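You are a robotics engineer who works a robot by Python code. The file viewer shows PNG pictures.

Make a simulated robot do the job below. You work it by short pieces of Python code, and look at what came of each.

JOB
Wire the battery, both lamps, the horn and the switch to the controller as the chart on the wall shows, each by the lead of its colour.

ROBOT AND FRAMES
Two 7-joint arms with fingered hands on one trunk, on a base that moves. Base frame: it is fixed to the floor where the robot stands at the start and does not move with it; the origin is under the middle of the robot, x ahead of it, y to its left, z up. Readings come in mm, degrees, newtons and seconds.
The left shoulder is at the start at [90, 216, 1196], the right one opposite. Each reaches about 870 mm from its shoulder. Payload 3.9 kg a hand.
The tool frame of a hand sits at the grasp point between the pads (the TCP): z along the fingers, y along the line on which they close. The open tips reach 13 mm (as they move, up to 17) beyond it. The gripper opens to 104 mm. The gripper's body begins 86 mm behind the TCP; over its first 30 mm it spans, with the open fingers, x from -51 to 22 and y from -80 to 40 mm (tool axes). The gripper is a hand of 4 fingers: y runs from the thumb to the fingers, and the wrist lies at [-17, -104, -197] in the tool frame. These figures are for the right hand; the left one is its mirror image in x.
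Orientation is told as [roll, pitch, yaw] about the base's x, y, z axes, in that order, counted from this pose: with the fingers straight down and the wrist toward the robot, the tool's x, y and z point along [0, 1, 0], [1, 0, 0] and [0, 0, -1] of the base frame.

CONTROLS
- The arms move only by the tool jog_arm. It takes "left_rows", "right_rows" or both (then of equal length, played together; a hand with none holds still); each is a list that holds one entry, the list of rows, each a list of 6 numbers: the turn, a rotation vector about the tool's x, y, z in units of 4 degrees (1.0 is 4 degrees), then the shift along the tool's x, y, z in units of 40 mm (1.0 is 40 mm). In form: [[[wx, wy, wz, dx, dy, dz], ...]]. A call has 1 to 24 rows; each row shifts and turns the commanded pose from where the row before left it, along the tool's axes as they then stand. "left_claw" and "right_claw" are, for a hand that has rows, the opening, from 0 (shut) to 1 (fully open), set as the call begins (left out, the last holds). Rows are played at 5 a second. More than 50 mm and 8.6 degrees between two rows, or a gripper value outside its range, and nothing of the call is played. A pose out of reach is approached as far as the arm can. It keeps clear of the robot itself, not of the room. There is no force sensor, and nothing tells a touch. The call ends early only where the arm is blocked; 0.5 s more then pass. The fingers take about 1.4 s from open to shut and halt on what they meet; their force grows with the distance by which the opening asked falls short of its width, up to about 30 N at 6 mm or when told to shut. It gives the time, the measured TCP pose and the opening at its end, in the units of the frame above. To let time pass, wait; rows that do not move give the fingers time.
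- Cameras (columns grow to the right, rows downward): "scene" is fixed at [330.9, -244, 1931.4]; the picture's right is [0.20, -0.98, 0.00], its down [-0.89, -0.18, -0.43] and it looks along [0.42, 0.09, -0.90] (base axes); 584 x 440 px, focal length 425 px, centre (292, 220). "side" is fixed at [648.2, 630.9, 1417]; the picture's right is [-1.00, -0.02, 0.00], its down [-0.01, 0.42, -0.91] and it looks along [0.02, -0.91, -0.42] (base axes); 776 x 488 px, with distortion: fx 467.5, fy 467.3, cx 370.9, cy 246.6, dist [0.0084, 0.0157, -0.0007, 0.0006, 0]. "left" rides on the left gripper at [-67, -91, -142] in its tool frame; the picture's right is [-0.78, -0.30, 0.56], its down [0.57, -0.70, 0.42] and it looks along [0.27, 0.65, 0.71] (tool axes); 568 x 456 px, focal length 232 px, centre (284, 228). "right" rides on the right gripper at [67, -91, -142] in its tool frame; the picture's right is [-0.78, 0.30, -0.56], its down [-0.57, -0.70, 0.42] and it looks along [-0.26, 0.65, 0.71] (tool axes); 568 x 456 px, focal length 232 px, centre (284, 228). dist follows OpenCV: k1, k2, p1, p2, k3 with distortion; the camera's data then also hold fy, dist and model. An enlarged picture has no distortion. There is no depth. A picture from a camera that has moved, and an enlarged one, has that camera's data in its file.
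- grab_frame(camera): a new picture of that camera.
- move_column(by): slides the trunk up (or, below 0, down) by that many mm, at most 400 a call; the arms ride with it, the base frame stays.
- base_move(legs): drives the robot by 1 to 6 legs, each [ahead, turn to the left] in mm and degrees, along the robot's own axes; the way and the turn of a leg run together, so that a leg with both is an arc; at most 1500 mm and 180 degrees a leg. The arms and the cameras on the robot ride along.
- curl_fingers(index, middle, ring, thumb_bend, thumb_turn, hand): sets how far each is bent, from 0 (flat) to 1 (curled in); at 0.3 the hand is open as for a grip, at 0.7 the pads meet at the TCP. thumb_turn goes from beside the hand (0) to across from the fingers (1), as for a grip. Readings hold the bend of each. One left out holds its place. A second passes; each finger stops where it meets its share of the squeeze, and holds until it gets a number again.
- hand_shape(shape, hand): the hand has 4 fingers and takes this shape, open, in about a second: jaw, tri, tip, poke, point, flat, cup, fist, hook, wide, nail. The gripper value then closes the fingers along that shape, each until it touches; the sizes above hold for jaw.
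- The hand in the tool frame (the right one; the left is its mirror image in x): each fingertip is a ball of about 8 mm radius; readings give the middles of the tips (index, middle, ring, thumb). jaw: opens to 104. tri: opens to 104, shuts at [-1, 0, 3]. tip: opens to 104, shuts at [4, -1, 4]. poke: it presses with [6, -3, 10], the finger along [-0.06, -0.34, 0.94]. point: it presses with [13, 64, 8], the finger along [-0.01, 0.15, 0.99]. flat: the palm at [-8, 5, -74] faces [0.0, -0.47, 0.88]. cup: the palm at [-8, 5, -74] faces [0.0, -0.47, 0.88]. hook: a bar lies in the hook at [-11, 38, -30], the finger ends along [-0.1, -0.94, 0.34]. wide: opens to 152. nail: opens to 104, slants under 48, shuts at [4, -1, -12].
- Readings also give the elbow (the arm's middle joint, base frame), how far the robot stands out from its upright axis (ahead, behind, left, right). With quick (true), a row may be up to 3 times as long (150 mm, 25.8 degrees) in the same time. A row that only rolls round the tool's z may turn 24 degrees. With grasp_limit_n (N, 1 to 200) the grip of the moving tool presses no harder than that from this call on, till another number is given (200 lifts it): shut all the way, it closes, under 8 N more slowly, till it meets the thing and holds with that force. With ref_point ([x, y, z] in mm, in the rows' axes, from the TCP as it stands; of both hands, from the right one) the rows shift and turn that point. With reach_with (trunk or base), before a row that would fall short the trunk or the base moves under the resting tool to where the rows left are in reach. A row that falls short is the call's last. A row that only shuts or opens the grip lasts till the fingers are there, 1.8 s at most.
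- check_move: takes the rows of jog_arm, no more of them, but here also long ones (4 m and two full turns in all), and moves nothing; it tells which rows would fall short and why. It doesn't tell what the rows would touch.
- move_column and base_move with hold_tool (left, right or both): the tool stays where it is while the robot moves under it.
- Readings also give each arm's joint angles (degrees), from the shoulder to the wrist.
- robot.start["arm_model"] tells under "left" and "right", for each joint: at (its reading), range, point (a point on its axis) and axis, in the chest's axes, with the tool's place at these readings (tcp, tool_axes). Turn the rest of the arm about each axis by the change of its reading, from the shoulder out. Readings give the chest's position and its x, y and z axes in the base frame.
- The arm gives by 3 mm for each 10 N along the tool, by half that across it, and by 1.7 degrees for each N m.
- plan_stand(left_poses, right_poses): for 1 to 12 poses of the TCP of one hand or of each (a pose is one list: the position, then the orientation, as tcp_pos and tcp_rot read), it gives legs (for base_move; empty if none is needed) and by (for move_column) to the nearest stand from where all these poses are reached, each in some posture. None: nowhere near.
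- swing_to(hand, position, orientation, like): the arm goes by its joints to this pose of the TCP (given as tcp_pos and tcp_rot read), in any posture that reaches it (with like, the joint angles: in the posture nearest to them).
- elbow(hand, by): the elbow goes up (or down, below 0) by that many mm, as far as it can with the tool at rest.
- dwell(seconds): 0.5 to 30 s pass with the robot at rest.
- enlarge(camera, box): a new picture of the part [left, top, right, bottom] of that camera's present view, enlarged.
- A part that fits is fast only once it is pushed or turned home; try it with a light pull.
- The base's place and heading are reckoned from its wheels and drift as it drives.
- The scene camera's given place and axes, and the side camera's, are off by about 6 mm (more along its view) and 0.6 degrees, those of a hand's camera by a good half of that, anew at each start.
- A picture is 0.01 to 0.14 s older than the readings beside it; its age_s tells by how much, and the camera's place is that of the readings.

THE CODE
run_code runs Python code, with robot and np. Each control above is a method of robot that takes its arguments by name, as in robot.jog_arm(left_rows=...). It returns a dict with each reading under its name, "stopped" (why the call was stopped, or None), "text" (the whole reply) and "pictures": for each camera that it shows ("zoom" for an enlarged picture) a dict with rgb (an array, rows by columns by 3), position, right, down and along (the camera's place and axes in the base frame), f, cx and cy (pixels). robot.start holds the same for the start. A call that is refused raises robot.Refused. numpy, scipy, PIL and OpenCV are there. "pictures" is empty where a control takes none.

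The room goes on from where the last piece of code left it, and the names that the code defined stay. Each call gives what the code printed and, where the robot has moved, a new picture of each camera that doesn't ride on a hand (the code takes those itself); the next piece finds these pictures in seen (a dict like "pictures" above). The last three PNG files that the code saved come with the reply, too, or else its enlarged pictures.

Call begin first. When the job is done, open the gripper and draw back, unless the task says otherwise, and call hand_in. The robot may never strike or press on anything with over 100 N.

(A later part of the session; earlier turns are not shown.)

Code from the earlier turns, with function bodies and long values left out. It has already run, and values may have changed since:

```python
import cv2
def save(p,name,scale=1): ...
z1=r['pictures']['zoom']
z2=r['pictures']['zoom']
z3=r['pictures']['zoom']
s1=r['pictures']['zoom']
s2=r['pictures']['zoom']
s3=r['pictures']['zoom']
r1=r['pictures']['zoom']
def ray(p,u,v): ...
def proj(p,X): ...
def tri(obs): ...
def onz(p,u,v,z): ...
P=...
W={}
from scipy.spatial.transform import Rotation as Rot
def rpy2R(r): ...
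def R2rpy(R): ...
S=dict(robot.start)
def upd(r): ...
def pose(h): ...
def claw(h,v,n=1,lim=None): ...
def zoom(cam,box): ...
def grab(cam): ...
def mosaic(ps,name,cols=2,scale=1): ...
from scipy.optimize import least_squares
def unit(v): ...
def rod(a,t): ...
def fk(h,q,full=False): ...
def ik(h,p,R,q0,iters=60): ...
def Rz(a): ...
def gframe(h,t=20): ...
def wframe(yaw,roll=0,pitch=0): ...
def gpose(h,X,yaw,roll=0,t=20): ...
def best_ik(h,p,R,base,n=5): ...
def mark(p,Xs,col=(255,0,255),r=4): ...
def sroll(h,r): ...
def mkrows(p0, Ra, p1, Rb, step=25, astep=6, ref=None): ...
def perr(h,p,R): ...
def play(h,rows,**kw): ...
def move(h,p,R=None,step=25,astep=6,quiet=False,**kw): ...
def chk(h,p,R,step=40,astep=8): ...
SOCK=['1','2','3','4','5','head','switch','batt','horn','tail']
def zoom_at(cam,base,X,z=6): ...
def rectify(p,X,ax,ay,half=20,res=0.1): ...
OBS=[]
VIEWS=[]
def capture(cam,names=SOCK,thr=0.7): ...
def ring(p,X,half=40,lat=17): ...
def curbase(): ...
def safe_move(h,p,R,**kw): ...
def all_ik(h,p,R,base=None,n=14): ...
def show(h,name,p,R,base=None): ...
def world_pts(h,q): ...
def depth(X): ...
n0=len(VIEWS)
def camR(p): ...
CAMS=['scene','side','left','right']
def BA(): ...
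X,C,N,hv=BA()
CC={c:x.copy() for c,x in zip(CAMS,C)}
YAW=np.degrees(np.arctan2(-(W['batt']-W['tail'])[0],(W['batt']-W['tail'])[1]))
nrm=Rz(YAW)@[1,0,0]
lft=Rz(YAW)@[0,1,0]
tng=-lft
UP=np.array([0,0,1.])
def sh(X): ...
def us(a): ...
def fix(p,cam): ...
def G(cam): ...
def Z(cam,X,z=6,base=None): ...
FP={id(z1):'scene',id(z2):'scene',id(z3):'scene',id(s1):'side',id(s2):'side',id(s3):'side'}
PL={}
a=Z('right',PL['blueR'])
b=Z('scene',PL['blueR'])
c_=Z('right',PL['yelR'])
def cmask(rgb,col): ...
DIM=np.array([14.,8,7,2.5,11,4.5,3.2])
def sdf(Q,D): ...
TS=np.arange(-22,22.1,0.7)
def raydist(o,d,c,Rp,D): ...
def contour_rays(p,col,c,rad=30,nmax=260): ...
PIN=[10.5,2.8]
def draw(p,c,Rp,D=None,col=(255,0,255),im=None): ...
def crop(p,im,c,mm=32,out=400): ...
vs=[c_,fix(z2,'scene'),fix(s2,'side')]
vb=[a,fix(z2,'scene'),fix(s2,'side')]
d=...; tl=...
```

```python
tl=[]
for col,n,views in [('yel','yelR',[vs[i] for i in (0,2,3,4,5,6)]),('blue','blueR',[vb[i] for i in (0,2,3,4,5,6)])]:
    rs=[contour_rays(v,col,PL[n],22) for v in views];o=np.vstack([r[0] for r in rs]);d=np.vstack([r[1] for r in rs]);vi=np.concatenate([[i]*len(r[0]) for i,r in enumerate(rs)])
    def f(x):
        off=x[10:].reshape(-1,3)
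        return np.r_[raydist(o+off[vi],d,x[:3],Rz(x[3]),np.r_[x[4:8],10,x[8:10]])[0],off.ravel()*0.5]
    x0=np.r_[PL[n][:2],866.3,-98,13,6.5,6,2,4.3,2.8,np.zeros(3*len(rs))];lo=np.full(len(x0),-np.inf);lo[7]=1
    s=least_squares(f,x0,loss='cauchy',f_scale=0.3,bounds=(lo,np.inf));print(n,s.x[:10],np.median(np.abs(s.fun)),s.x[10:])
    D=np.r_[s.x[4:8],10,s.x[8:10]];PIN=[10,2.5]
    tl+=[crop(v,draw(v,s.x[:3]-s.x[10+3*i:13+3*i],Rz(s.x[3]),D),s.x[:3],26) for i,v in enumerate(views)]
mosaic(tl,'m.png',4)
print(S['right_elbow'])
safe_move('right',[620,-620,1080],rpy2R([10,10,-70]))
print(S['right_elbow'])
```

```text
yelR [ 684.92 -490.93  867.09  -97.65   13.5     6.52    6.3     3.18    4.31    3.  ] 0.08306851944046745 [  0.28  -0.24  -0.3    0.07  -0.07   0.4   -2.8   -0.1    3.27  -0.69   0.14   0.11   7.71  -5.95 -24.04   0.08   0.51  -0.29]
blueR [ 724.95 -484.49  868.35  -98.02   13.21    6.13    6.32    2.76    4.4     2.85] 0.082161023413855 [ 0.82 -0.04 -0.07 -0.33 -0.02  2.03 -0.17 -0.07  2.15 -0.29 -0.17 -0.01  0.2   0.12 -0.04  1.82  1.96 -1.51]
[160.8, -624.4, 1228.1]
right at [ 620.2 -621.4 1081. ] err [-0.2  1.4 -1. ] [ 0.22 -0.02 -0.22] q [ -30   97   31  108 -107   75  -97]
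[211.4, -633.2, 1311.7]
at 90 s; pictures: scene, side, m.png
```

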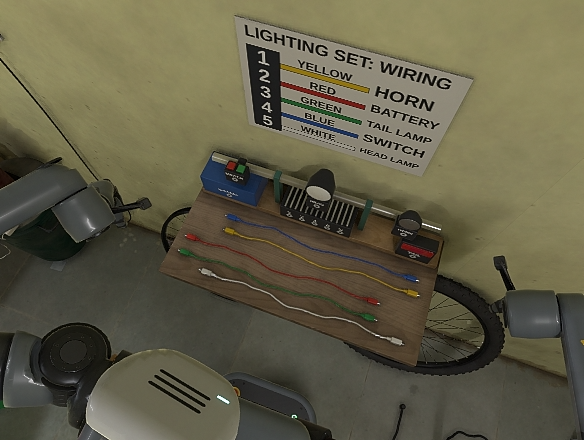

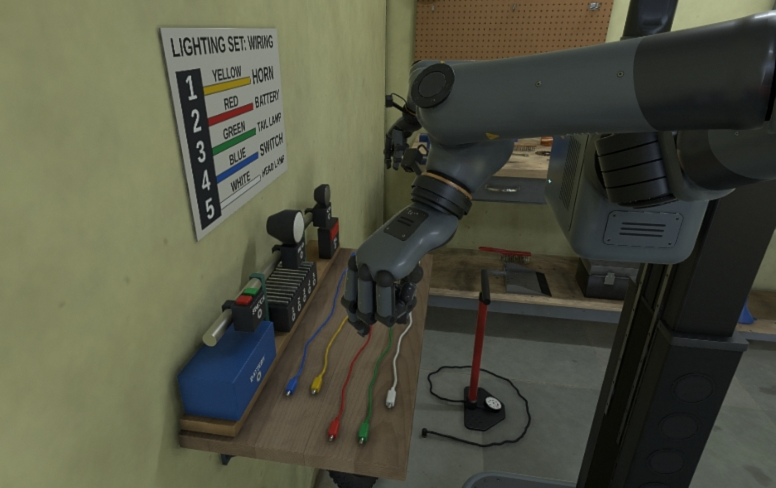

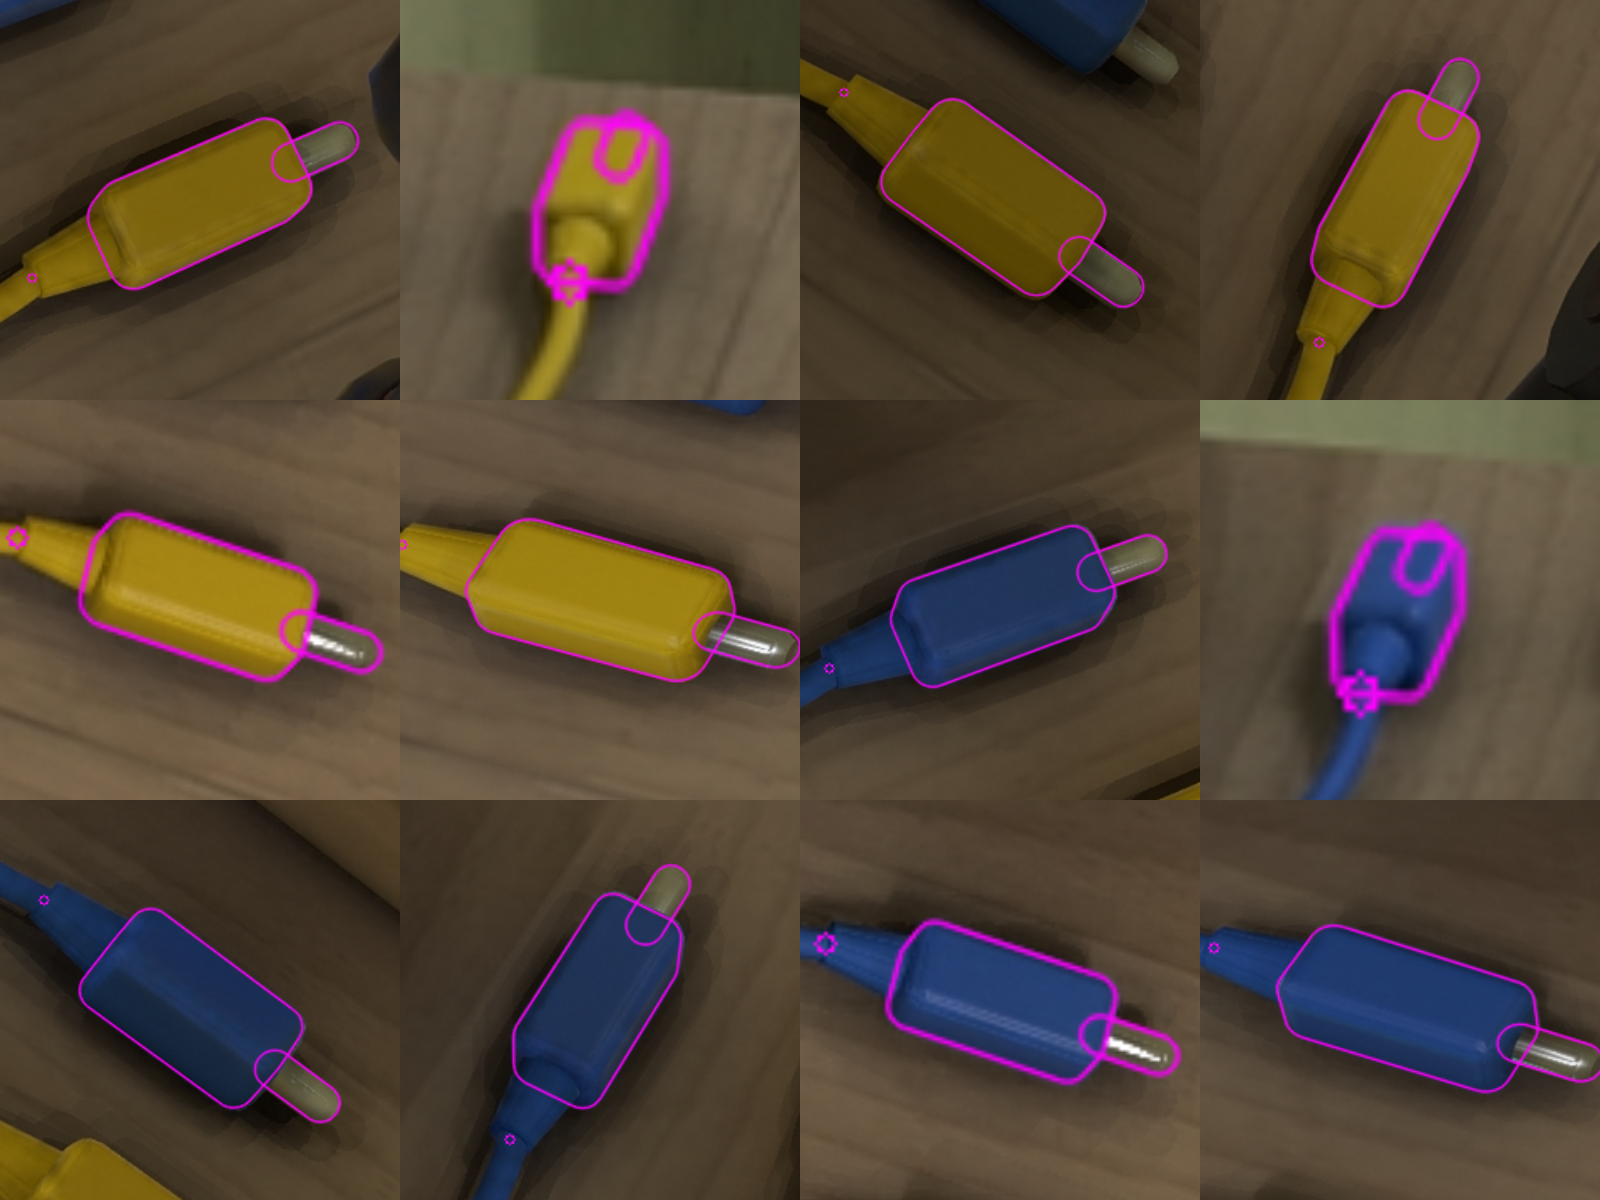

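```python
DIM=np.array([13.1,6.1,6.1,2.2,10,4.4,2.9]);PIN=[10,2.5]
# shelf height by matching the wood grain
def hp(im): g=im.astype('f4').mean(2);return cv2.GaussianBlur(g,(0,0),1.5)-cv2.GaussianBlur(g,(0,0),8)
for pt in [(-160,-270),(-110,-250),(-65,-200)]:
    Xc=us([*pt,861]);A=Z('scene',Xc);B=Z('right',Xc);
    if B is None: continue
    sc_=[]
    zs=np.arange(850,872,0.5)
    for z in zs:
        Xz=us([*pt,z]);u=hp(rectify(A,Xz,tng,-nrm,14,0.25));v=hp(rectify(B,Xz,tng,-nrm,14,0.25));sc_.append((u*v).sum()/np.sqrt((u*u).sum()*(v*v).sum()))
    print(pt,zs[np.argmax(sc_)],np.max(sc_).round(2))
def grid_view(p,X,ax,ay,half=130,res=0.33):
    im=rectify(p,X,ax,ay,half,res).copy();im=np.clip(im.astype('f4')*1.8,0,255).astype('u1');n=im.shape[0];ov=im.copy()
    for g in range(-120,121,10):
        if abs(g)>half: continue
        i=int(round((g+half)/res));c=(255,0,0) if g==0 else ((0,255,255) if g%50==0 else (255,255,255))
        cv2.line(ov,(i,0),(i,n),c,1);cv2.line(ov,(0,i),(n,i),c,1)
    return cv2.addWeighted(im,0.7,ov,0.3,0)
claw('left',0.21,3)
sdv=G('side');Xh=np.array([660,60,1080.]);v=unit(Xh-sdv['position']);ex=unit(np.array([1.,0,0])-v*v[0]);dd=np.cross(ex,v);dd*=-np.sign(dd[2])
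c,Gf=gframe('left',20)
ims=[]
for pw in [v,ex]:
    Rw=np.c_[pw,np.cross(dd,pw),dd];R=Rw@Gf.T
    if safe_move('left',Xh-R@c,R):
        p_,R_=pose('left');Xp=p_+R_@c;F=R_@Gf
        z=Z('side',Xp-60*F[:,2],1.8);ax=F[:,1] if pw is v else F[:,0]
        ims.append(grid_view(z,Xp,ax,F[:,2])[:480]);print(ax,S['left_fingertips'],S['left_finger_gap'])
mosaic(ims,'m.png',2,1.2)
```

```text
(-160, -270) 860.0 0.89
(-110, -250) 861.0 0.89
(-65, -200) 864.0 0.51
left at [ 657.7   63.3 1084.3] err [ 1.58  0.02 -0.26] [ 0.18  0.25 -0.13] q [  72   94  -62  142 -118   91  -94]
[-1.   -0.02 -0.02] [[-8.0, 18.3, 4.2], [10.9, -3.1, -45.9], [30.2, -6.8, -53.7], [0.3, -19.4, 2.8]] 22.1
left at [ 657.6   57.4 1080.6] err [-2.5   1.06  0.61] [-0.18 -0.14 -0.09] q [ 120   42 -125  112  -83  110   13]
[1.   0.02 0.01] [[-8.0, 18.3, 4.2], [10.9, -3.1, -45.9], [30.2, -6.8, -53.7], [0.3, -19.4, 2.8]] 22.1
at 96 s; pictures: scene, side, m.png
```

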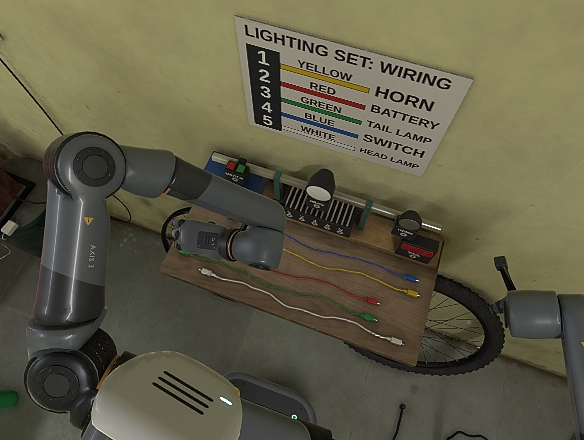

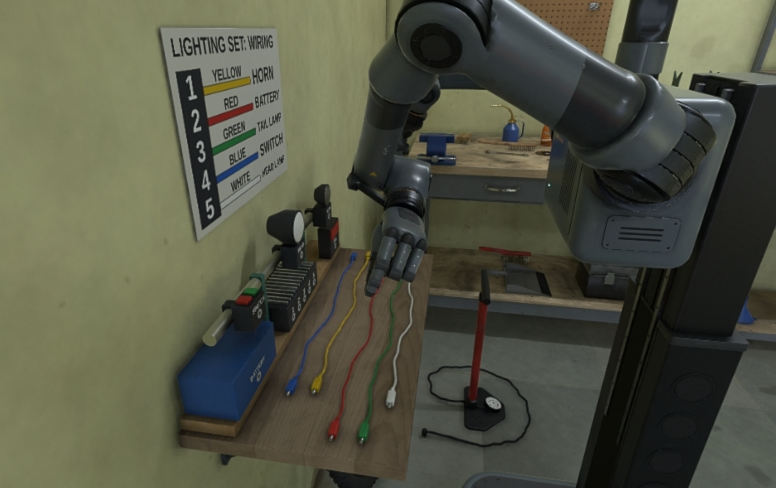

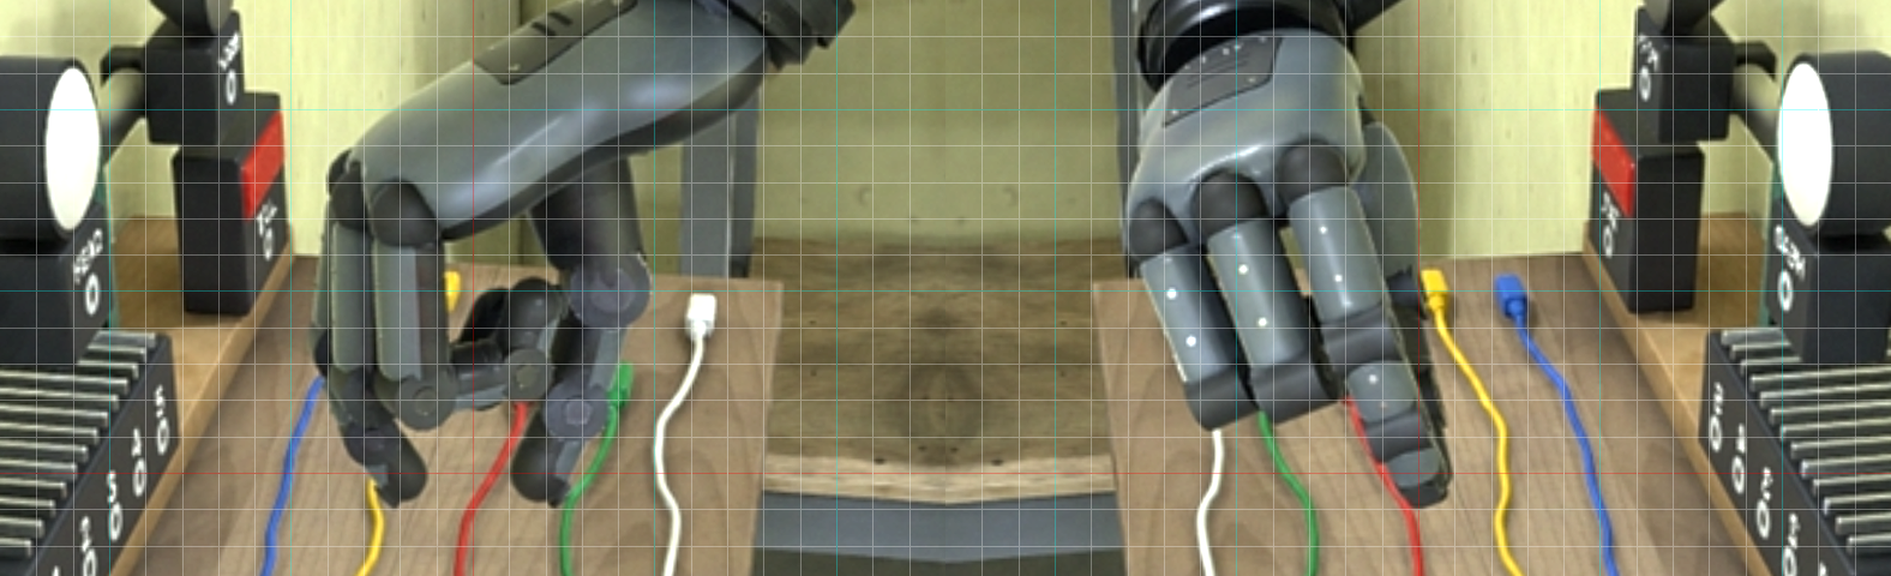

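```python
ZT=860.6
safe_move('left',[640,200,1120],rpy2R([0,0,40]))
def ikp(h,p,R,base):
    B=Rz(base[2]);pc=B.T@(p-np.array([base[0],base[1],base[3]]));Rc=B.T@R;best=None
    for q0 in ([85,10,-95,65,-120,65,-45],[90,40,-100,70,-95,85,-10],[60,80,-70,100,-110,80,-40]):
        q,e,m=ik(h,pc,Rc,q0,45)
        if e<3 and q[5]>0 and (best is None or m>best[1]): best=(q,m)
    return best
T=30
ops=[('left','blueR',None),('left','yelR',None),('left','whtR',None),('left','redR',None),('left','4',20),('left','4',0),('left','5',0),('left','2',-10),('left','horn',35),('left','horn',15),('left','tail',35),('left','tail',0),('left','batt',40),
('right','blueL',None),('right','redL',None),('right','grnL',None),('right','whtL',None),('right','1',20),('right','3',0),('right','switch',35),('right','switch',15),('right','batt',35),('right','head',30),('right','tail',40)]
bases=[(214,-120,y,z) for y in(-35,-22,-8,7,20) for z in(1170,1250)]
print(' '*16,[b[2:] for b in bases])
for h,n,roll in ops:
    pr=gpose(h,PL[n],YAW+(90 if n[-1]=='L' else -90),0,T) if roll is None else gpose(h,W[n]-14*nrm,YAW,sroll(h,roll),T)
    o=[ikp(h,*pr,b) for b in bases];print(f'{h[0]} {n:7s}{str(roll):5s}',' '.join('   -' if x is None else f'{int(x[1]):4d}' for x in o))
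# front views of the devices, in the socket plane
v=[x for x in VIEWS if x['cam']=='left'][3];pv=fix(v['p'],'left');v2=fix(VIEWS[1]['p'],'side')
A=fix(s2,'side');B=fix(z3,'scene');Cz=fix(z1,'scene');Dz=fix(z2,'scene')
print('lens centre',sh(tri([(A,261,143),(Cz,526,214),(fix(r1,'right'),414/1.5,43/1.5)])[0]))
print('horn centre',sh(tri([(A,350,46),(Dz,369,179)])[0]))
print('red button',sh(tri([(A,95,362),(Cz,177,101)])[0]),'post top',sh(tri([(A,136,291),(Cz,363,136)])[0]))
print('batt top front right',sh(tri([(fix(s1,'side'),439,122),(Cz,279,208)])[0]))
def onn(p,u,v,n=0):
    o,d=ray(p,u,v);return sh(o+d*(n-sh(o)[0])/(d@nrm))
print('lamp top/bottom',onn(A,258,91,-4),onn(A,255,195,-4),'horn top/bottom',onn(A,350,12,0),onn(A,345,80,0),'batt top',onn(fix(s1,'side'),439,122),onn(fix(s1,'side'),328,291),'tail top',onn(A,383,115),onn(A,355,150))
```

```text
left at [ 637.7  202.1 1119.2] err [ 2.3 -2.1  0.8] [ 0.35 -0.1  -0.1 ] q [ 130  136 -120  140 -117   90 -107]
                 [(-35, 1170), (-35, 1250), (-22, 1170), (-22, 1250), (-8, 1170), (-8, 1250), (7, 1170), (7, 1250), (20, 1170), (20, 1250)]
l blueR  None    38   31   43   36   23   16    -    -    -    -
l yelR   None    38   31   41   34   22   15    1    -    -    -
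l whtR   None    36   33   36   29   23   16    9    2    -    -
l redR   None    27   21   34   26   38   31   23   16    9    3
l 4      20      31   37   34   38   35   39   24   18    2    -
l 4      0       21   24   22   25   22   24    6    -    -    -
l 5      0       20   24   21   24   20   17    -    -    -    -
l 2      -10     16   20   18   21   19   21   14    6    -    -
l horn   35      34   39   35   40   25   22    -    -    -    -
l horn   15      21   25   19   23    -    -    -    -    -    -
l tail   35      40   45   33   27    -    -    -    -    -    -
l tail   0        6    -    -    -    -    -    -    -    -    -
l batt   40      21   32   36   41   46   51   53   59   52   52
r blueL  None     -    -   16    9   36   29   38   31   32   24
r redL   None     -    -    5    -   22   15   40   33   38   31
r grnL   None     -    -    6    0   21   14   37   30   40   32
r whtL   None     9    3   20   13   33   25   33   29   23   26
r 1      20       -    -   20   13   34   36   33   37   31   36
r 3      0        -    -   18   11   24   26   23   26   20   25
r switch 35       -    -    -    -   27   23   35   40   34   39
r switch 15       -    -    -    -    -    -   20   24   21   25
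r batt   35       -    -    -    -   13    2   41   35   40   46
r head   30      27   23   37   42   36   41   33   39   30   30
r tail   40      52   56   53   60   46   51   36   41   17   28
lens centre [   4.45   -2.68 1064.38]
horn centre [   1.67 -219.87 1058.3 ]
red button [  17.4   233.69 1038.09] post top [  45.11  120.58 1016.94]
batt top front right [  6.35 167.66 953.49]
lamp top/bottom [  -4.     18.27 1108.16] [  -4.     37.34 1045.34] horn top/bottom [   0.   -217.35 1087.08] [  -0.   -195.02 1038.92] batt top [  0.   173.27 955.82] [ -0.   327.8  957.29] tail top [   0.   -311.48  964.86] [  -0.   -215.93  971.18]
at 100 s; pictures: scene, side
```

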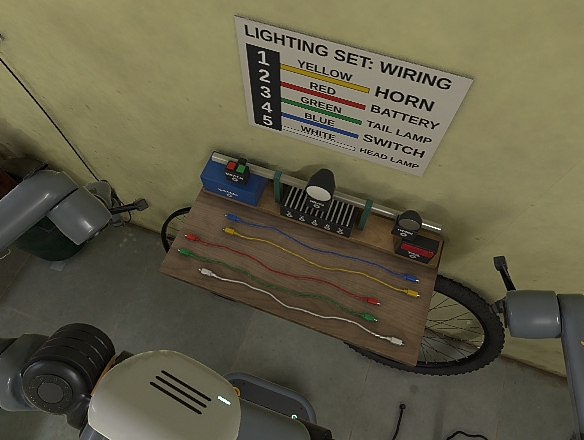

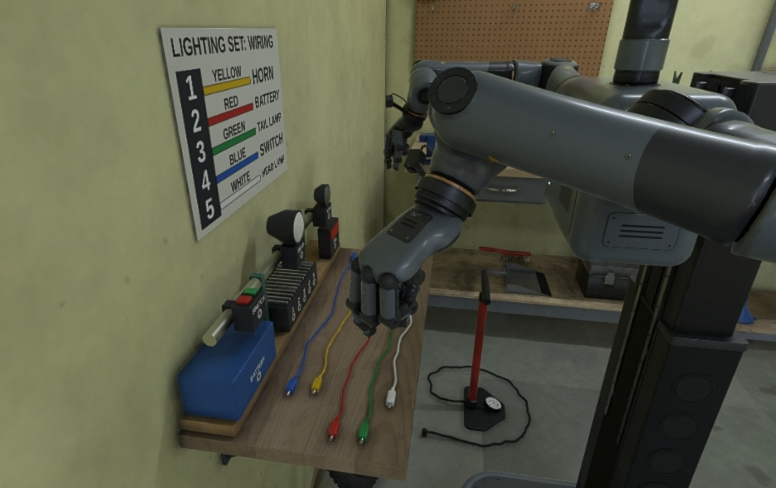

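```python
upd(robot.move_column(by=-40))
ZC=ZT+6.0
def gframe(h,t=30):
    s=1 if h=='right' else -1
    u=unit([8.2*s,29,1.0]);z=np.array([0,0,1.]);z=unit(z-u*(z@u));e=s*np.cross(u,z)
    t=np.radians(t);p=np.cos(t)*e+np.sin(t)*z;d=np.cos(t)*z-np.sin(t)*e
    return np.array([4.*s,-0.8,3.5]),np.c_[p,np.cross(d,p),d]
def gpose(h,X,yaw,roll=0,t=30):
    c,Gf=gframe(h,t);R=wframe(yaw,roll)@Gf.T
    return np.array(X,float)-R@c,R
def rays(views,col,c,rad):
    rs=[contour_rays(v,col,c,rad) for v in views if v is not None];rs=[r for r in rs if r]
    return np.vstack([r[0] for r in rs]),np.vstack([r[1] for r in rs])
def fit_table(views,col,c,yaw,freez=False):
    c=np.array(c,float);c[2]=ZC
    for it,fs in enumerate([1.5,0.4]):
        o,d=rays(views,col,c,26 if it==0 else 21)
        def f(x): return np.r_[raydist(o,d,x[:3],Rz(x[3]),DIM)[0],(x[2]-ZC)*np.ones(200 if not freez else 1)*(1 if not freez else 0)]
        s=least_squares(f,np.r_[c,yaw],loss='cauchy',f_scale=fs);c,yaw=s.x[:3],s.x[3]
    return c,yaw,float(np.median(np.abs(s.fun[:len(o)])))
def goto(h,p,R,tol=0.7,n=3,**kw):
    r=move(h,p,R,quiet=True,**kw)
    for i in range(n):
        e,a=perr(h,p,R)
        if r.get('stopped') or (np.linalg.norm(e)<tol and np.linalg.norm(a)<0.5): break
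        r=move(h,p,R,quiet=True)
    e,a=perr(h,p,R);print(h,'at',sh(pose(h)[0]),'err',e,a,'q',np.round(S[h+'_joint angles']).astype(int));return r
def tiles_of(views,c,Rp,mm=32,out=400): return [crop(v,draw(v,c,Rp),c,mm,out) for v in views if v is not None]
def bright(im,g=1.5): return np.clip(im.astype('f4')*g,0,255).astype('u1')
safe_move('left',[560,330,1150],rpy2R([0,0,60]))
vv=[Z('scene',PL['yelL']),fix(s3,'side')]
c0,y0,e=fit_table(vv,'yel',PL['yelL'],YAW+90,True);print(sh(c0),y0-YAW,e)
c0,y0,e=fit_table(vv,'yel',PL['yelL'],YAW+90);print(sh(c0),y0-YAW,e)
tl=tiles_of(vv,c0,Rz(y0))
claw('right',0.22,2)
safe_move('right',*gpose('right',us([-130,-100,1020]),YAW+45))
print(chk('right',*gpose('right',c0+[0,0,2.5],y0)))
if safe_move('right',*gpose('right',c0+[0,0,60],y0)):
    for i in range(2):
        upd(robot.dwell(seconds=0.5));print(pose('right')[0],S['right_tcp_rot'])
    goto('right',*gpose('right',c0+[0,0,35],y0))
    v=Z('right',c0,4);c1,y1,e=fit_table([v],'yel',c0,y0);print(sh(c1),y1-YAW,e);tl+=tiles_of([v],c0,Rz(y0),45)
mosaic(tl,'m.png',3)
```

```text
SKIP [560, 330, 1150] left hand would fall short: row 3, 4, 5 (row 3: joint 2 at its end (1 is at the shoulder); short by 11.0 mm and 1.0 degrees; another posture of the arm reaches the last pose; with reach_with the robot looks for a place from which the rows are in reach)
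[-86.62 214.91 866.71] 90.16292710203913 0.25802718573271555
[-86.59 214.91 866.6 ] 90.18596408746438 0.24811150986138508
right at [ 666.5 -293.1 1021.4] err [-3.03  2.27 -0.41] [-0.16 -0.35  0.03] q [  52   60  -45  133 -138  107  -41]
every row is in reach
right fingertips at the last pose, as now bent (base frame): [[774.0, 15.0, 867.0], [741.0, -16.0, 905.0], [730.0, -34.0, 903.0], [736.0, 22.0, 869.0]]
right at [754.3  12.5 928.1] err [ 0.8  -0.32 -0.51] [ 0.05  0.22 -0.15] q [  69   18  -69   87 -146   70  -68]
[754.2  12.7 928. ] [29.5, 6.0, -22.6]
[754.3  12.8 928. ] [29.5, 6.0, -22.6]
right at [-87.7  209.56 901.8 ] err [ 0.7  -0.02  0.79] [ 0.46  0.16 -0.09] q [  68   17  -71   86 -148   69  -67]
[-87.11 215.87 866.6 ] 90.1424567640273 0.15296535721380455
at 117 s; pictures: scene, side, m.png
```

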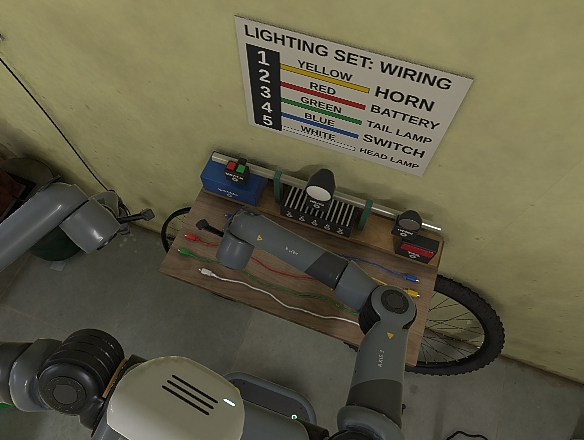

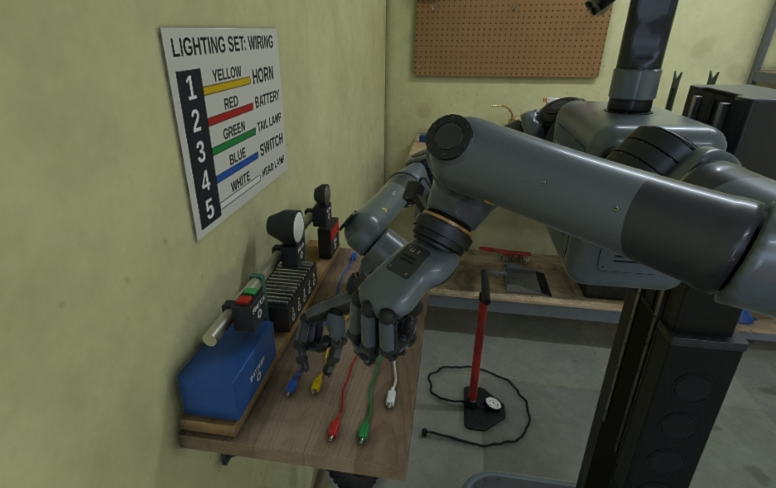

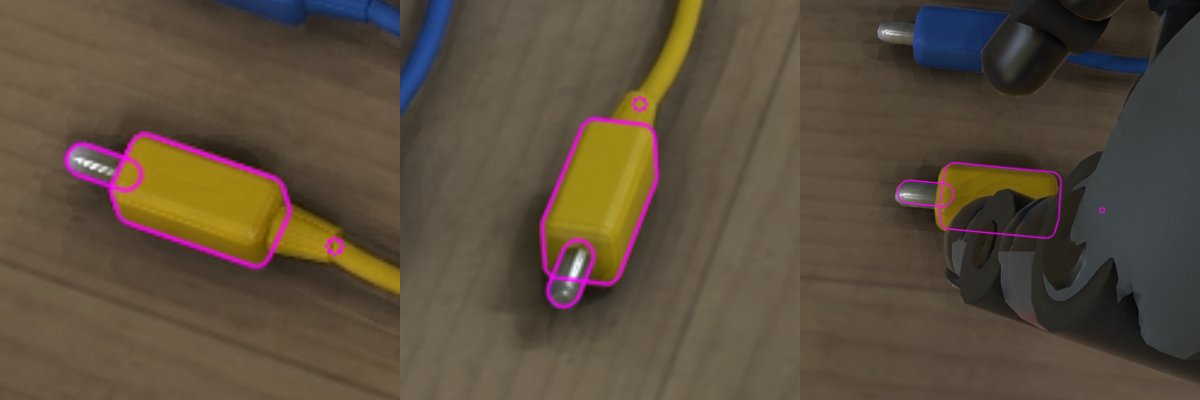

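```python
# obstacles as boxes in shelf coordinates (n,l,z)
BOX={'table':([-258,-332,835],[100,332,ZT]),'board':([-8,-330,ZT],[100,330,880]),'ctrl':([0,-98,880],[90,98,936]),'batt':([0,172,880],[85,330,958]),'tail':([-3,-317,880],[45,-222,968]),
'head':([0,-26,985],[60,26,1030]),'lamp':([1,-37,1028],[75,37,1102]),'switch':([0,192,985],[60,248,1042]),'horn':([0,-248,985],[60,-192,1088]),'bar':([35,-300,990],[62,310,1020]),'wall':([95,-2000,0],[200,2000,3000])}
def clear(pts,skip=()):
    best=(1e9,'','')
    for nm,X_,r in pts:
        a=sh(X_)
        for b,(lo,hi) in BOX.items():
            if b in skip: continue
            d=np.linalg.norm(np.maximum(np.maximum(np.array(lo)-a,a-np.array(hi)),0))-r
            if d<best[0]: best=(round(float(d),1),nm,b)
    return best
def hand_pts(h,p,R):
    s=1 if h=='right' else -1
    L=[('cam',[70,-99,-150],17),('brk',[45,-88,-160],10),('cuff',[-17,-71,-153],42),('wrist',[-17,-104,-197],52),('palm',[-3,0,-105],22),('palm',[-30,0,-105],22),('palm',[-13,-35,-120],30),('mcp',[12,28,-85],11),('pip',[11,36,-38],10),('ringk',[-35,30,-25],10),('thumb',[3,-40,-50],15)]
    return [(n,p+R@(np.array(x)*[s,1,1]),r) for n,x,r in L]
def arm_pts(h,q=None):
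    w=world_pts(h,S[h+'_joint angles'] if q is None else q);return [('fore',w['elbow']+(w['wrist']-w['elbow'])*t,62 if t==0 else 50) for t in np.linspace(0,1,9)]
def status(h):
    print(h,'elbow',sh(S[h+'_elbow']).round(0),'arm clear',clear(arm_pts(h)),'hand clear',clear(hand_pts(h,*pose(h))))
status('right');status('left')
r=upd(robot.elbow(hand='right',by=60));status('right');print(S['right_joint angles'],sh(pose('right')[0]))
```

```text
right elbow [-238. -214. 1130.] arm clear (161.5, 'fore', 'lamp') hand clear (32.9, 'ringk', 'table')
left elbow [-601.  496. 1251.] arm clear (347.4, 'fore', 'switch') hand clear (250.6, 'pip', 'switch')
right elbow [-221. -200. 1187.] arm clear (157.9, 'fore', 'lamp') hand clear (32.5, 'ringk', 'table')
[80.3, 17.9, -83.7, 84.0, -138.4, 62.1, -56.9] [-87.73 209.75 901.4 ]
at 118 s; pictures: scene, side
```

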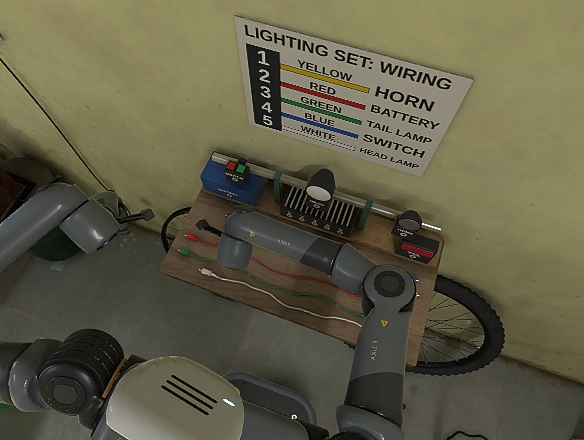

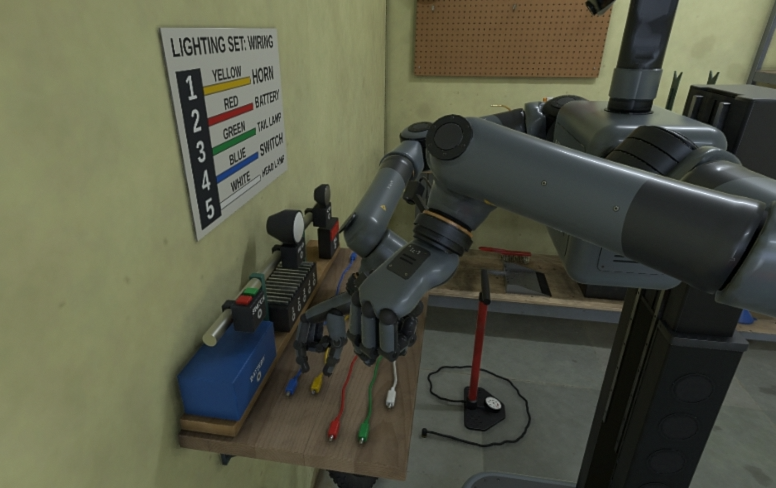

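```python
def hand_pts(h,p,R):
    s=1 if h=='right' else -1
    L=[('cam',[70,-99,-150],17),('brk',[45,-88,-160],10),('cuff',[-17,-71,-153],42),('wrist',[-17,-104,-197],52),('palm',[-3,0,-105],22),('palm',[-30,0,-105],22),('palm',[-13,-35,-120],30),('mcp',[12,28,-85],11),('pip',[11,34,-38],10),('ringk',[-35,23,-35],10),('thumb',[3,-37,-50],14)]
    return [(n,p+R@(np.array(x)*[s,1,1]),r) for n,x,r in L]
def pinch(h): p,R=pose(h);return p+R@gframe(h)[0]
cg=(c0+c1)/2;pw=Rz(y0)@[1,0,0]
Xg=cg-1.5*pw;Xg[2]=ZT+8.6
goto('right',*gpose('right',Xg+[0,0,10],y0),step=10)
goto('right',*gpose('right',Xg,y0),step=4,n=2)
print(sh(pinch('right')),S['right_fingertips'],S['right_finger_gap']);status('right')
vv=[Z('right',cg,4),Z('side',cg,6),Z('left',cg,6)]
mosaic([bright(t) for t in tiles_of(vv,cg,Rz(y0),45,500)],'m.png',3)
```

```text
right at [-86.34 209.25 878.4 ] err [-1.   -0.49  1.79] [0.01 0.13 0.55] q [  78   17  -85   82 -140   60  -56]
right at [755.8  10.1 872.9] err [-1.1   1.11 -2.71] [-0.08  0.17 -0.14] q [  78   17  -86   82 -141   59  -56]
right at [751.3  12.8 870.7] err [ 3.4  -1.59 -0.51] [-0.1  -0.15  0.15] q [  78   16  -86   81 -141   60  -56]
right at [-90.85 209.7  870.7 ] err [ 3.4  -1.59 -0.51] [-0.1  -0.15  0.15] q [  78   16  -86   81 -141   60  -56]
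[-90.42 214.97 869.72] [[8.4, 11.5, 2.3], [-11.1, -3.0, -50.4], [-29.7, -7.3, -58.3], [1.2, -13.1, 0.4]] 19.4
right elbow [-226. -193. 1171.] arm clear (132.2, 'fore', 'table') hand clear (10.7, 'ringk', 'table')
at 123 s; pictures: scene, side, m.png
```

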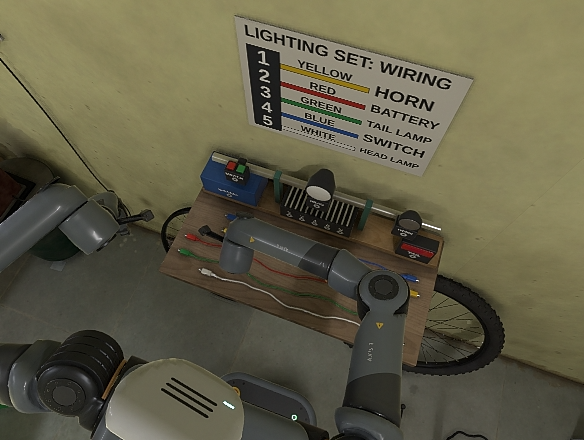

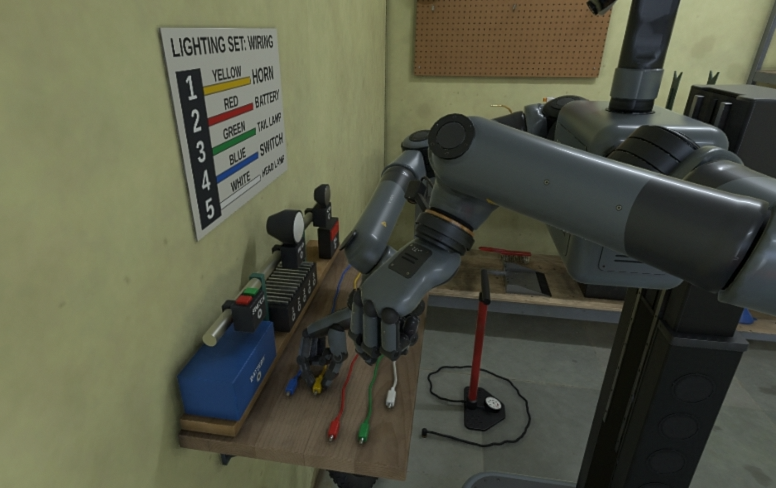

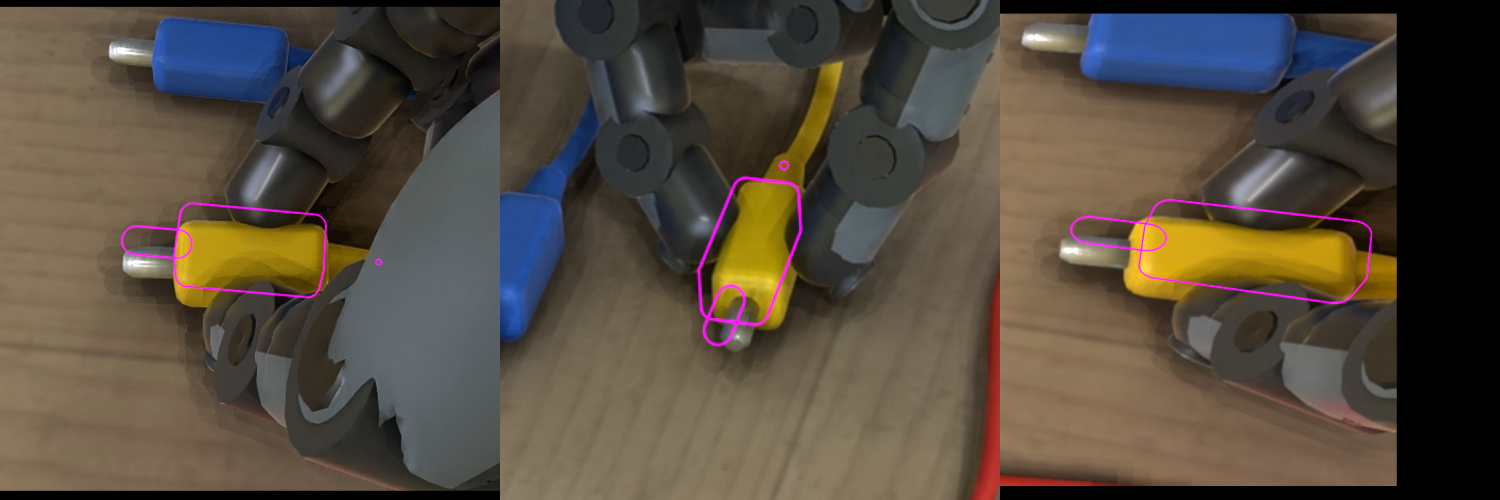

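```python
print(S['right_bend'])
def step(h,d,n=1,**kw):
    p,R=pose(h);rows=[[0,0,0]+[float(x) for x in R.T@np.array(d,float)/40/n]]*n
    return play(h,rows,**kw)
for i in range(4):
    step('right',[0,0,2]);print(sh(pinch('right')),S['right_fingertips'],S['right_finger_gap'],S['right_bend'])
step('right',[0,0,30],3);print(sh(pinch('right')),S['right_fingertips'],S['right_finger_gap'],S['right_bend'])
a0=sh(pinch('right'));cum=np.zeros(3)
for d in [(0,0,0)]*2+[(1,0,0)]*5+[(-1,0,0)]*5+[(0,0,-1)]*5+[(0,0,1)]*5+[(0,1,0)]*4+[(0,-1,0)]*4:
    step('right',d[0]*nrm+d[1]*lft+d[2]*UP);cum+=d;print(cum,sh(pinch('right'))-a0-cum,S['right_joint angles'],S['chest position'],S['time_s'])
```

```text
[0.7, 0.96, 0.98, 0.64, 1.0]
[-86.33 215.36 869.9 ] [[8.5, 15.1, 3.9], [-10.8, -4.3, -50.0], [-30.9, -6.6, -57.2], [0.8, -16.7, 2.6]] 19.9 [0.65, 0.95, 0.97, 0.63, 1.0]
[-86.49 215.74 870.09] [[7.8, 15.8, 4.2], [-11.1, -3.7, -48.0], [-30.6, -6.2, -55.9], [0.9, -17.5, 3.0]] 20.3 [0.64, 0.94, 0.96, 0.63, 1.0]
[-87.23 215.33 870.39] [[7.0, 16.2, 4.6], [-11.2, -4.5, -46.7], [-29.5, -7.1, -54.7], [1.3, -19.2, 3.1]] 20.0 [0.63, 0.94, 0.96, 0.62, 1.0]
[-88.14 216.   873.49] [[7.7, 18.3, 3.8], [-10.4, -4.2, -46.1], [-30.0, -7.1, -54.3], [1.2, -20.3, 2.7]] 22.3 [0.62, 0.93, 0.95, 0.62, 1.0]
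[-87.33 213.9  900.99] [[7.7, 18.3, 3.8], [-10.4, -4.2, -46.1], [-30.0, -7.1, -54.3], [1.2, -20.3, 2.7]] 22.4 [0.61, 0.93, 0.95, 0.62, 1.0]
[0. 0. 0.] [ 0.19  0.13 -0.1 ] [80.6, 18.0, -83.6, 83.7, -137.7, 62.1, -56.9] [214.7, -119.2, 1222.8] 126.3
[0. 0. 0.] [ 0.19  0.13 -0.2 ] [80.5, 17.9, -83.6, 83.7, -137.8, 62.1, -56.9] [214.7, -119.2, 1222.8] 126.6
[1. 0. 0.] [0.91 0.78 0.8 ] [80.6, 18.1, -83.6, 83.9, -137.7, 62.1, -57.0] [214.7, -119.2, 1222.8] 127.0
[2. 0. 0.] [-0.45  1.14  1.7 ] [80.6, 18.0, -83.5, 83.6, -137.6, 62.0, -57.2] [214.7, -119.2, 1222.8] 127.5
[3. 0. 0.] [-0.51  0.97  1.5 ] [80.7, 18.0, -83.5, 83.6, -137.5, 62.0, -57.3] [214.7, -119.2, 1222.8] 128.0
[4. 0. 0.] [-0.59  0.19  1.2 ] [80.7, 18.1, -83.5, 83.3, -137.4, 61.8, -57.5] [214.7, -119.2, 1222.8] 128.4
[5. 0. 0.] [1.24 0.91 3.4 ] [80.7, 18.0, -83.4, 83.0, -137.2, 61.7, -57.7] [214.7, -119.2, 1222.8] 129.1
[4. 0. 0.] [2.24 0.91 3.4 ] [80.7, 18.0, -83.4, 83.0, -137.2, 61.7, -57.7] [214.7, -119.2, 1222.8] 129.3
[3. 0. 0.] [0.1  0.96 2.3 ] [80.7, 18.0, -83.4, 83.3, -137.3, 61.8, -57.5] [214.6, -119.2, 1222.8] 129.9
[2. 0. 0.] [1.05 1.25 1.8 ] [80.7, 18.1, -83.5, 83.5, -137.4, 61.9, -57.3] [214.7, -119.2, 1222.8] 130.3
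[1. 0. 0.] [ 0.16 -0.34  1.2 ] [80.7, 18.1, -83.5, 83.8, -137.5, 62.1, -57.1] [214.6, -119.2, 1222.8] 130.9
[0. 0. 0.] [-1.05  0.25  1.5 ] [80.7, 18.0, -83.6, 83.9, -137.6, 62.2, -56.9] [214.7, -119.2, 1222.8] 131.4
[ 0.  0. -1.] [-1.05  0.25  2.4 ] [80.7, 18.0, -83.6, 83.9, -137.6, 62.2, -56.9] [214.7, -119.2, 1222.8] 131.7
[ 0.  0. -2.] [-0.53  2.25  2.59] [80.6, 17.9, -83.6, 83.8, -137.7, 62.1, -56.9] [214.6, -119.2, 1222.8] 132.1
[ 0.  0. -3.] [0.31 1.36 2.89] [80.5, 17.8, -83.7, 83.6, -137.8, 62.0, -56.9] [214.6, -119.2, 1222.8] 132.5
[ 0.  0. -4.] [0.03 1.22 3.1 ] [80.5, 17.8, -83.8, 83.8, -137.9, 62.1, -56.7] [214.6, -119.2, 1222.8] 133.0
[ 0.  0. -5.] [-0.1   0.69  0.49] [80.3, 17.9, -83.9, 83.7, -138.1, 61.8, -56.7] [214.7, -119.3, 1222.8] 133.5
[ 0.  0. -4.] [-1.39  1.21  2.  ] [80.5, 17.7, -83.8, 83.6, -137.9, 62.0, -56.7] [214.7, -119.1, 1222.8] 134.0
[ 0.  0. -3.] [-1.45 -0.41  1.9 ] [80.5, 18.0, -83.9, 84.0, -138.0, 62.0, -56.6] [214.7, -119.2, 1222.8] 134.5
[ 0.  0. -2.] [-0.64  0.21  1.1 ] [80.5, 17.9, -83.7, 83.7, -137.8, 62.0, -56.8] [214.6, -119.2, 1222.8] 135.1
[ 0.  0. -1.] [-0.35  1.06  2.3 ] [80.7, 18.1, -83.7, 84.1, -137.7, 62.2, -56.8] [214.6, -119.2, 1222.8] 135.6
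[0. 0. 0.] [ 0.36 -0.35  1.4 ] [80.7, 18.3, -83.6, 84.2, -137.6, 62.2, -56.8] [214.7, -119.3, 1222.8] 136.1
[0. 1. 0.] [-0.07  0.91  3.3 ] [80.8, 18.1, -83.5, 84.1, -137.5, 62.3, -56.9] [214.7, -119.2, 1222.8] 136.9
[0. 2. 0.] [-1.2   2.07  1.9 ] [80.9, 17.9, -83.5, 83.8, -137.5, 62.3, -56.9] [214.7, -119.2, 1222.8] 137.5
[0. 3. 0.] [-1.11 -0.23  1.59] [80.8, 17.6, -83.6, 83.5, -137.6, 62.3, -56.9] [214.7, -119.1, 1222.8] 138.1
[0. 4. 0.] [-1.02 -1.12  2.  ] [80.8, 17.6, -83.5, 83.5, -137.5, 62.3, -56.9] [214.7, -119.2, 1222.8] 138.4
[0. 3. 0.] [-1.04 -0.02  2.  ] [80.8, 17.6, -83.5, 83.5, -137.5, 62.3, -56.9] [214.7, -119.2, 1222.8] 138.7
[0. 2. 0.] [-1.39 -1.5   3.3 ] [80.8, 17.9, -83.6, 84.0, -137.6, 62.3, -56.7] [214.6, -119.3, 1222.8] 139.3
[0. 1. 0.] [-1.29 -0.48  3.2 ] [80.8, 17.9, -83.6, 84.0, -137.6, 62.3, -56.7] [214.7, -119.2, 1222.8] 139.6
[0. 0. 0.] [-0.69  1.31  1.4 ] [80.8, 18.1, -83.6, 84.1, -137.6, 62.2, -56.8] [214.7, -119.2, 1222.8] 140.2
at 140 s; pictures: scene, side
```

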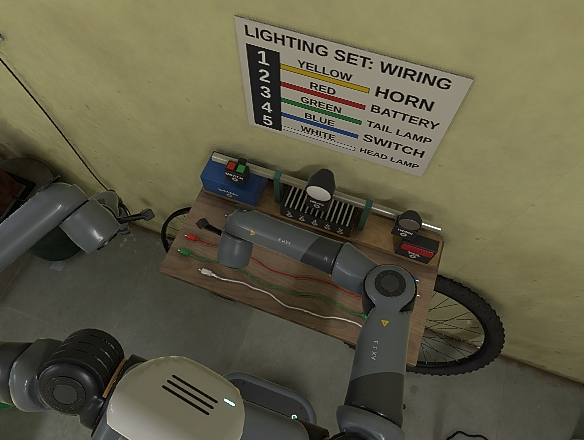

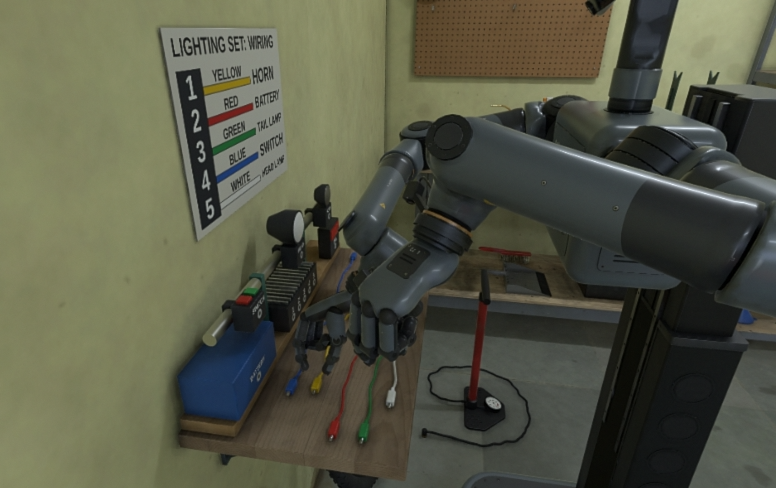

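```python
def subpix(c):
    _,s,_,(i,j)=cv2.minMaxLoc(c)
    if not(0<i<c.shape[1]-1 and 0<j<c.shape[0]-1): return np.array([i,j],float),s
    dx=(c[j,i-1]-c[j,i+1])/(2*(c[j,i-1]-2*c[j,i]+c[j,i+1]));dy=(c[j-1,i]-c[j+1,i])/(2*(c[j-1,i]-2*c[j,i]+c[j+1,i]))
    return np.array([i+dx,j+dy]),s
p_,R_=pose('right');Xf=p_+R_@[16,24,-15]
bs={c:G(c) for c in['side','left']}
def shots(): return {c:Z(c,Xf,6,bs[c]) for c in bs}
ref=shots()
def track():
    cur=shots();obs=[];
    for c in bs:
        u,v=proj(ref[c],Xf).astype(int);w=22 if c=='side' else 35
        t=ref[c]['rgb'][v-w:v+w,u-w:u+w];m=cv2.matchTemplate(cur[c]['rgb'],t,cv2.TM_CCOEFF_NORMED);pk,s=subpix(m)
        d=pk-[u-w,v-w];obs.append((ref[c],*(proj(ref[c],Xf)+d)))
    Y,e=tri(obs);return sh(Y)-sh(Xf)
a0=sh(Xf);cum=np.zeros(3);log=[]
f0=sh(world_pts('right',S['right_joint angles'])['tcp'])
for d in [(1,0,0)]*4+[(-1,0,0)]*4+[(0,0,-1)]*4+[(0,0,1)]*4+[(0,1,0)]*3+[(0,-1,0)]*3:
    step('right',d[0]*nrm+d[1]*lft+d[2]*UP);cum+=d;p_,R_=pose('right');m=sh(p_+R_@[16,24,-15])-a0;tr=track();fk_=sh(world_pts('right',S['right_joint angles'])['tcp'])-f0
    print(cum,'true-cmd',tr-cum,'read-true',m-tr,'fk-true',fk_-tr);log.append((tr-cum,m-tr,fk_-tr))
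print(np.array(log).std(0))
mosaic([crop(ref[c],ref[c]['rgb'],Xf,20,200) for c in ref],'m.png')
```

```text
Traceback (most recent call last):
  File "code30", line 21, in <module>
    step('right',d[0]*nrm+d[1]*lft+d[2]*UP);cum+=d;p_,R_=pose('right');m=sh(p_+R_@[16,24,-15])-a0;tr=track();fk_=sh(world_pts('right',S['right_joint angles'])['tcp'])-f0
                                                                                                     ~~~~~^^
  File "code30", line 14, in track
    u,v=proj(ref[c],Xf).astype(int);w=22 if c=='side' else 35
        ~~~~^^^^^^^^^^^
  File "code5", line 6, in proj
    d=np.array(X,float)-p['position']; z=d@p['along']
                        ~^^^^^^^^^^^^
TypeError: 'NoneType' object is not subscriptable
at 140 s; pictures: scene, side, 477_zoom.png, 479_zoom.png
```

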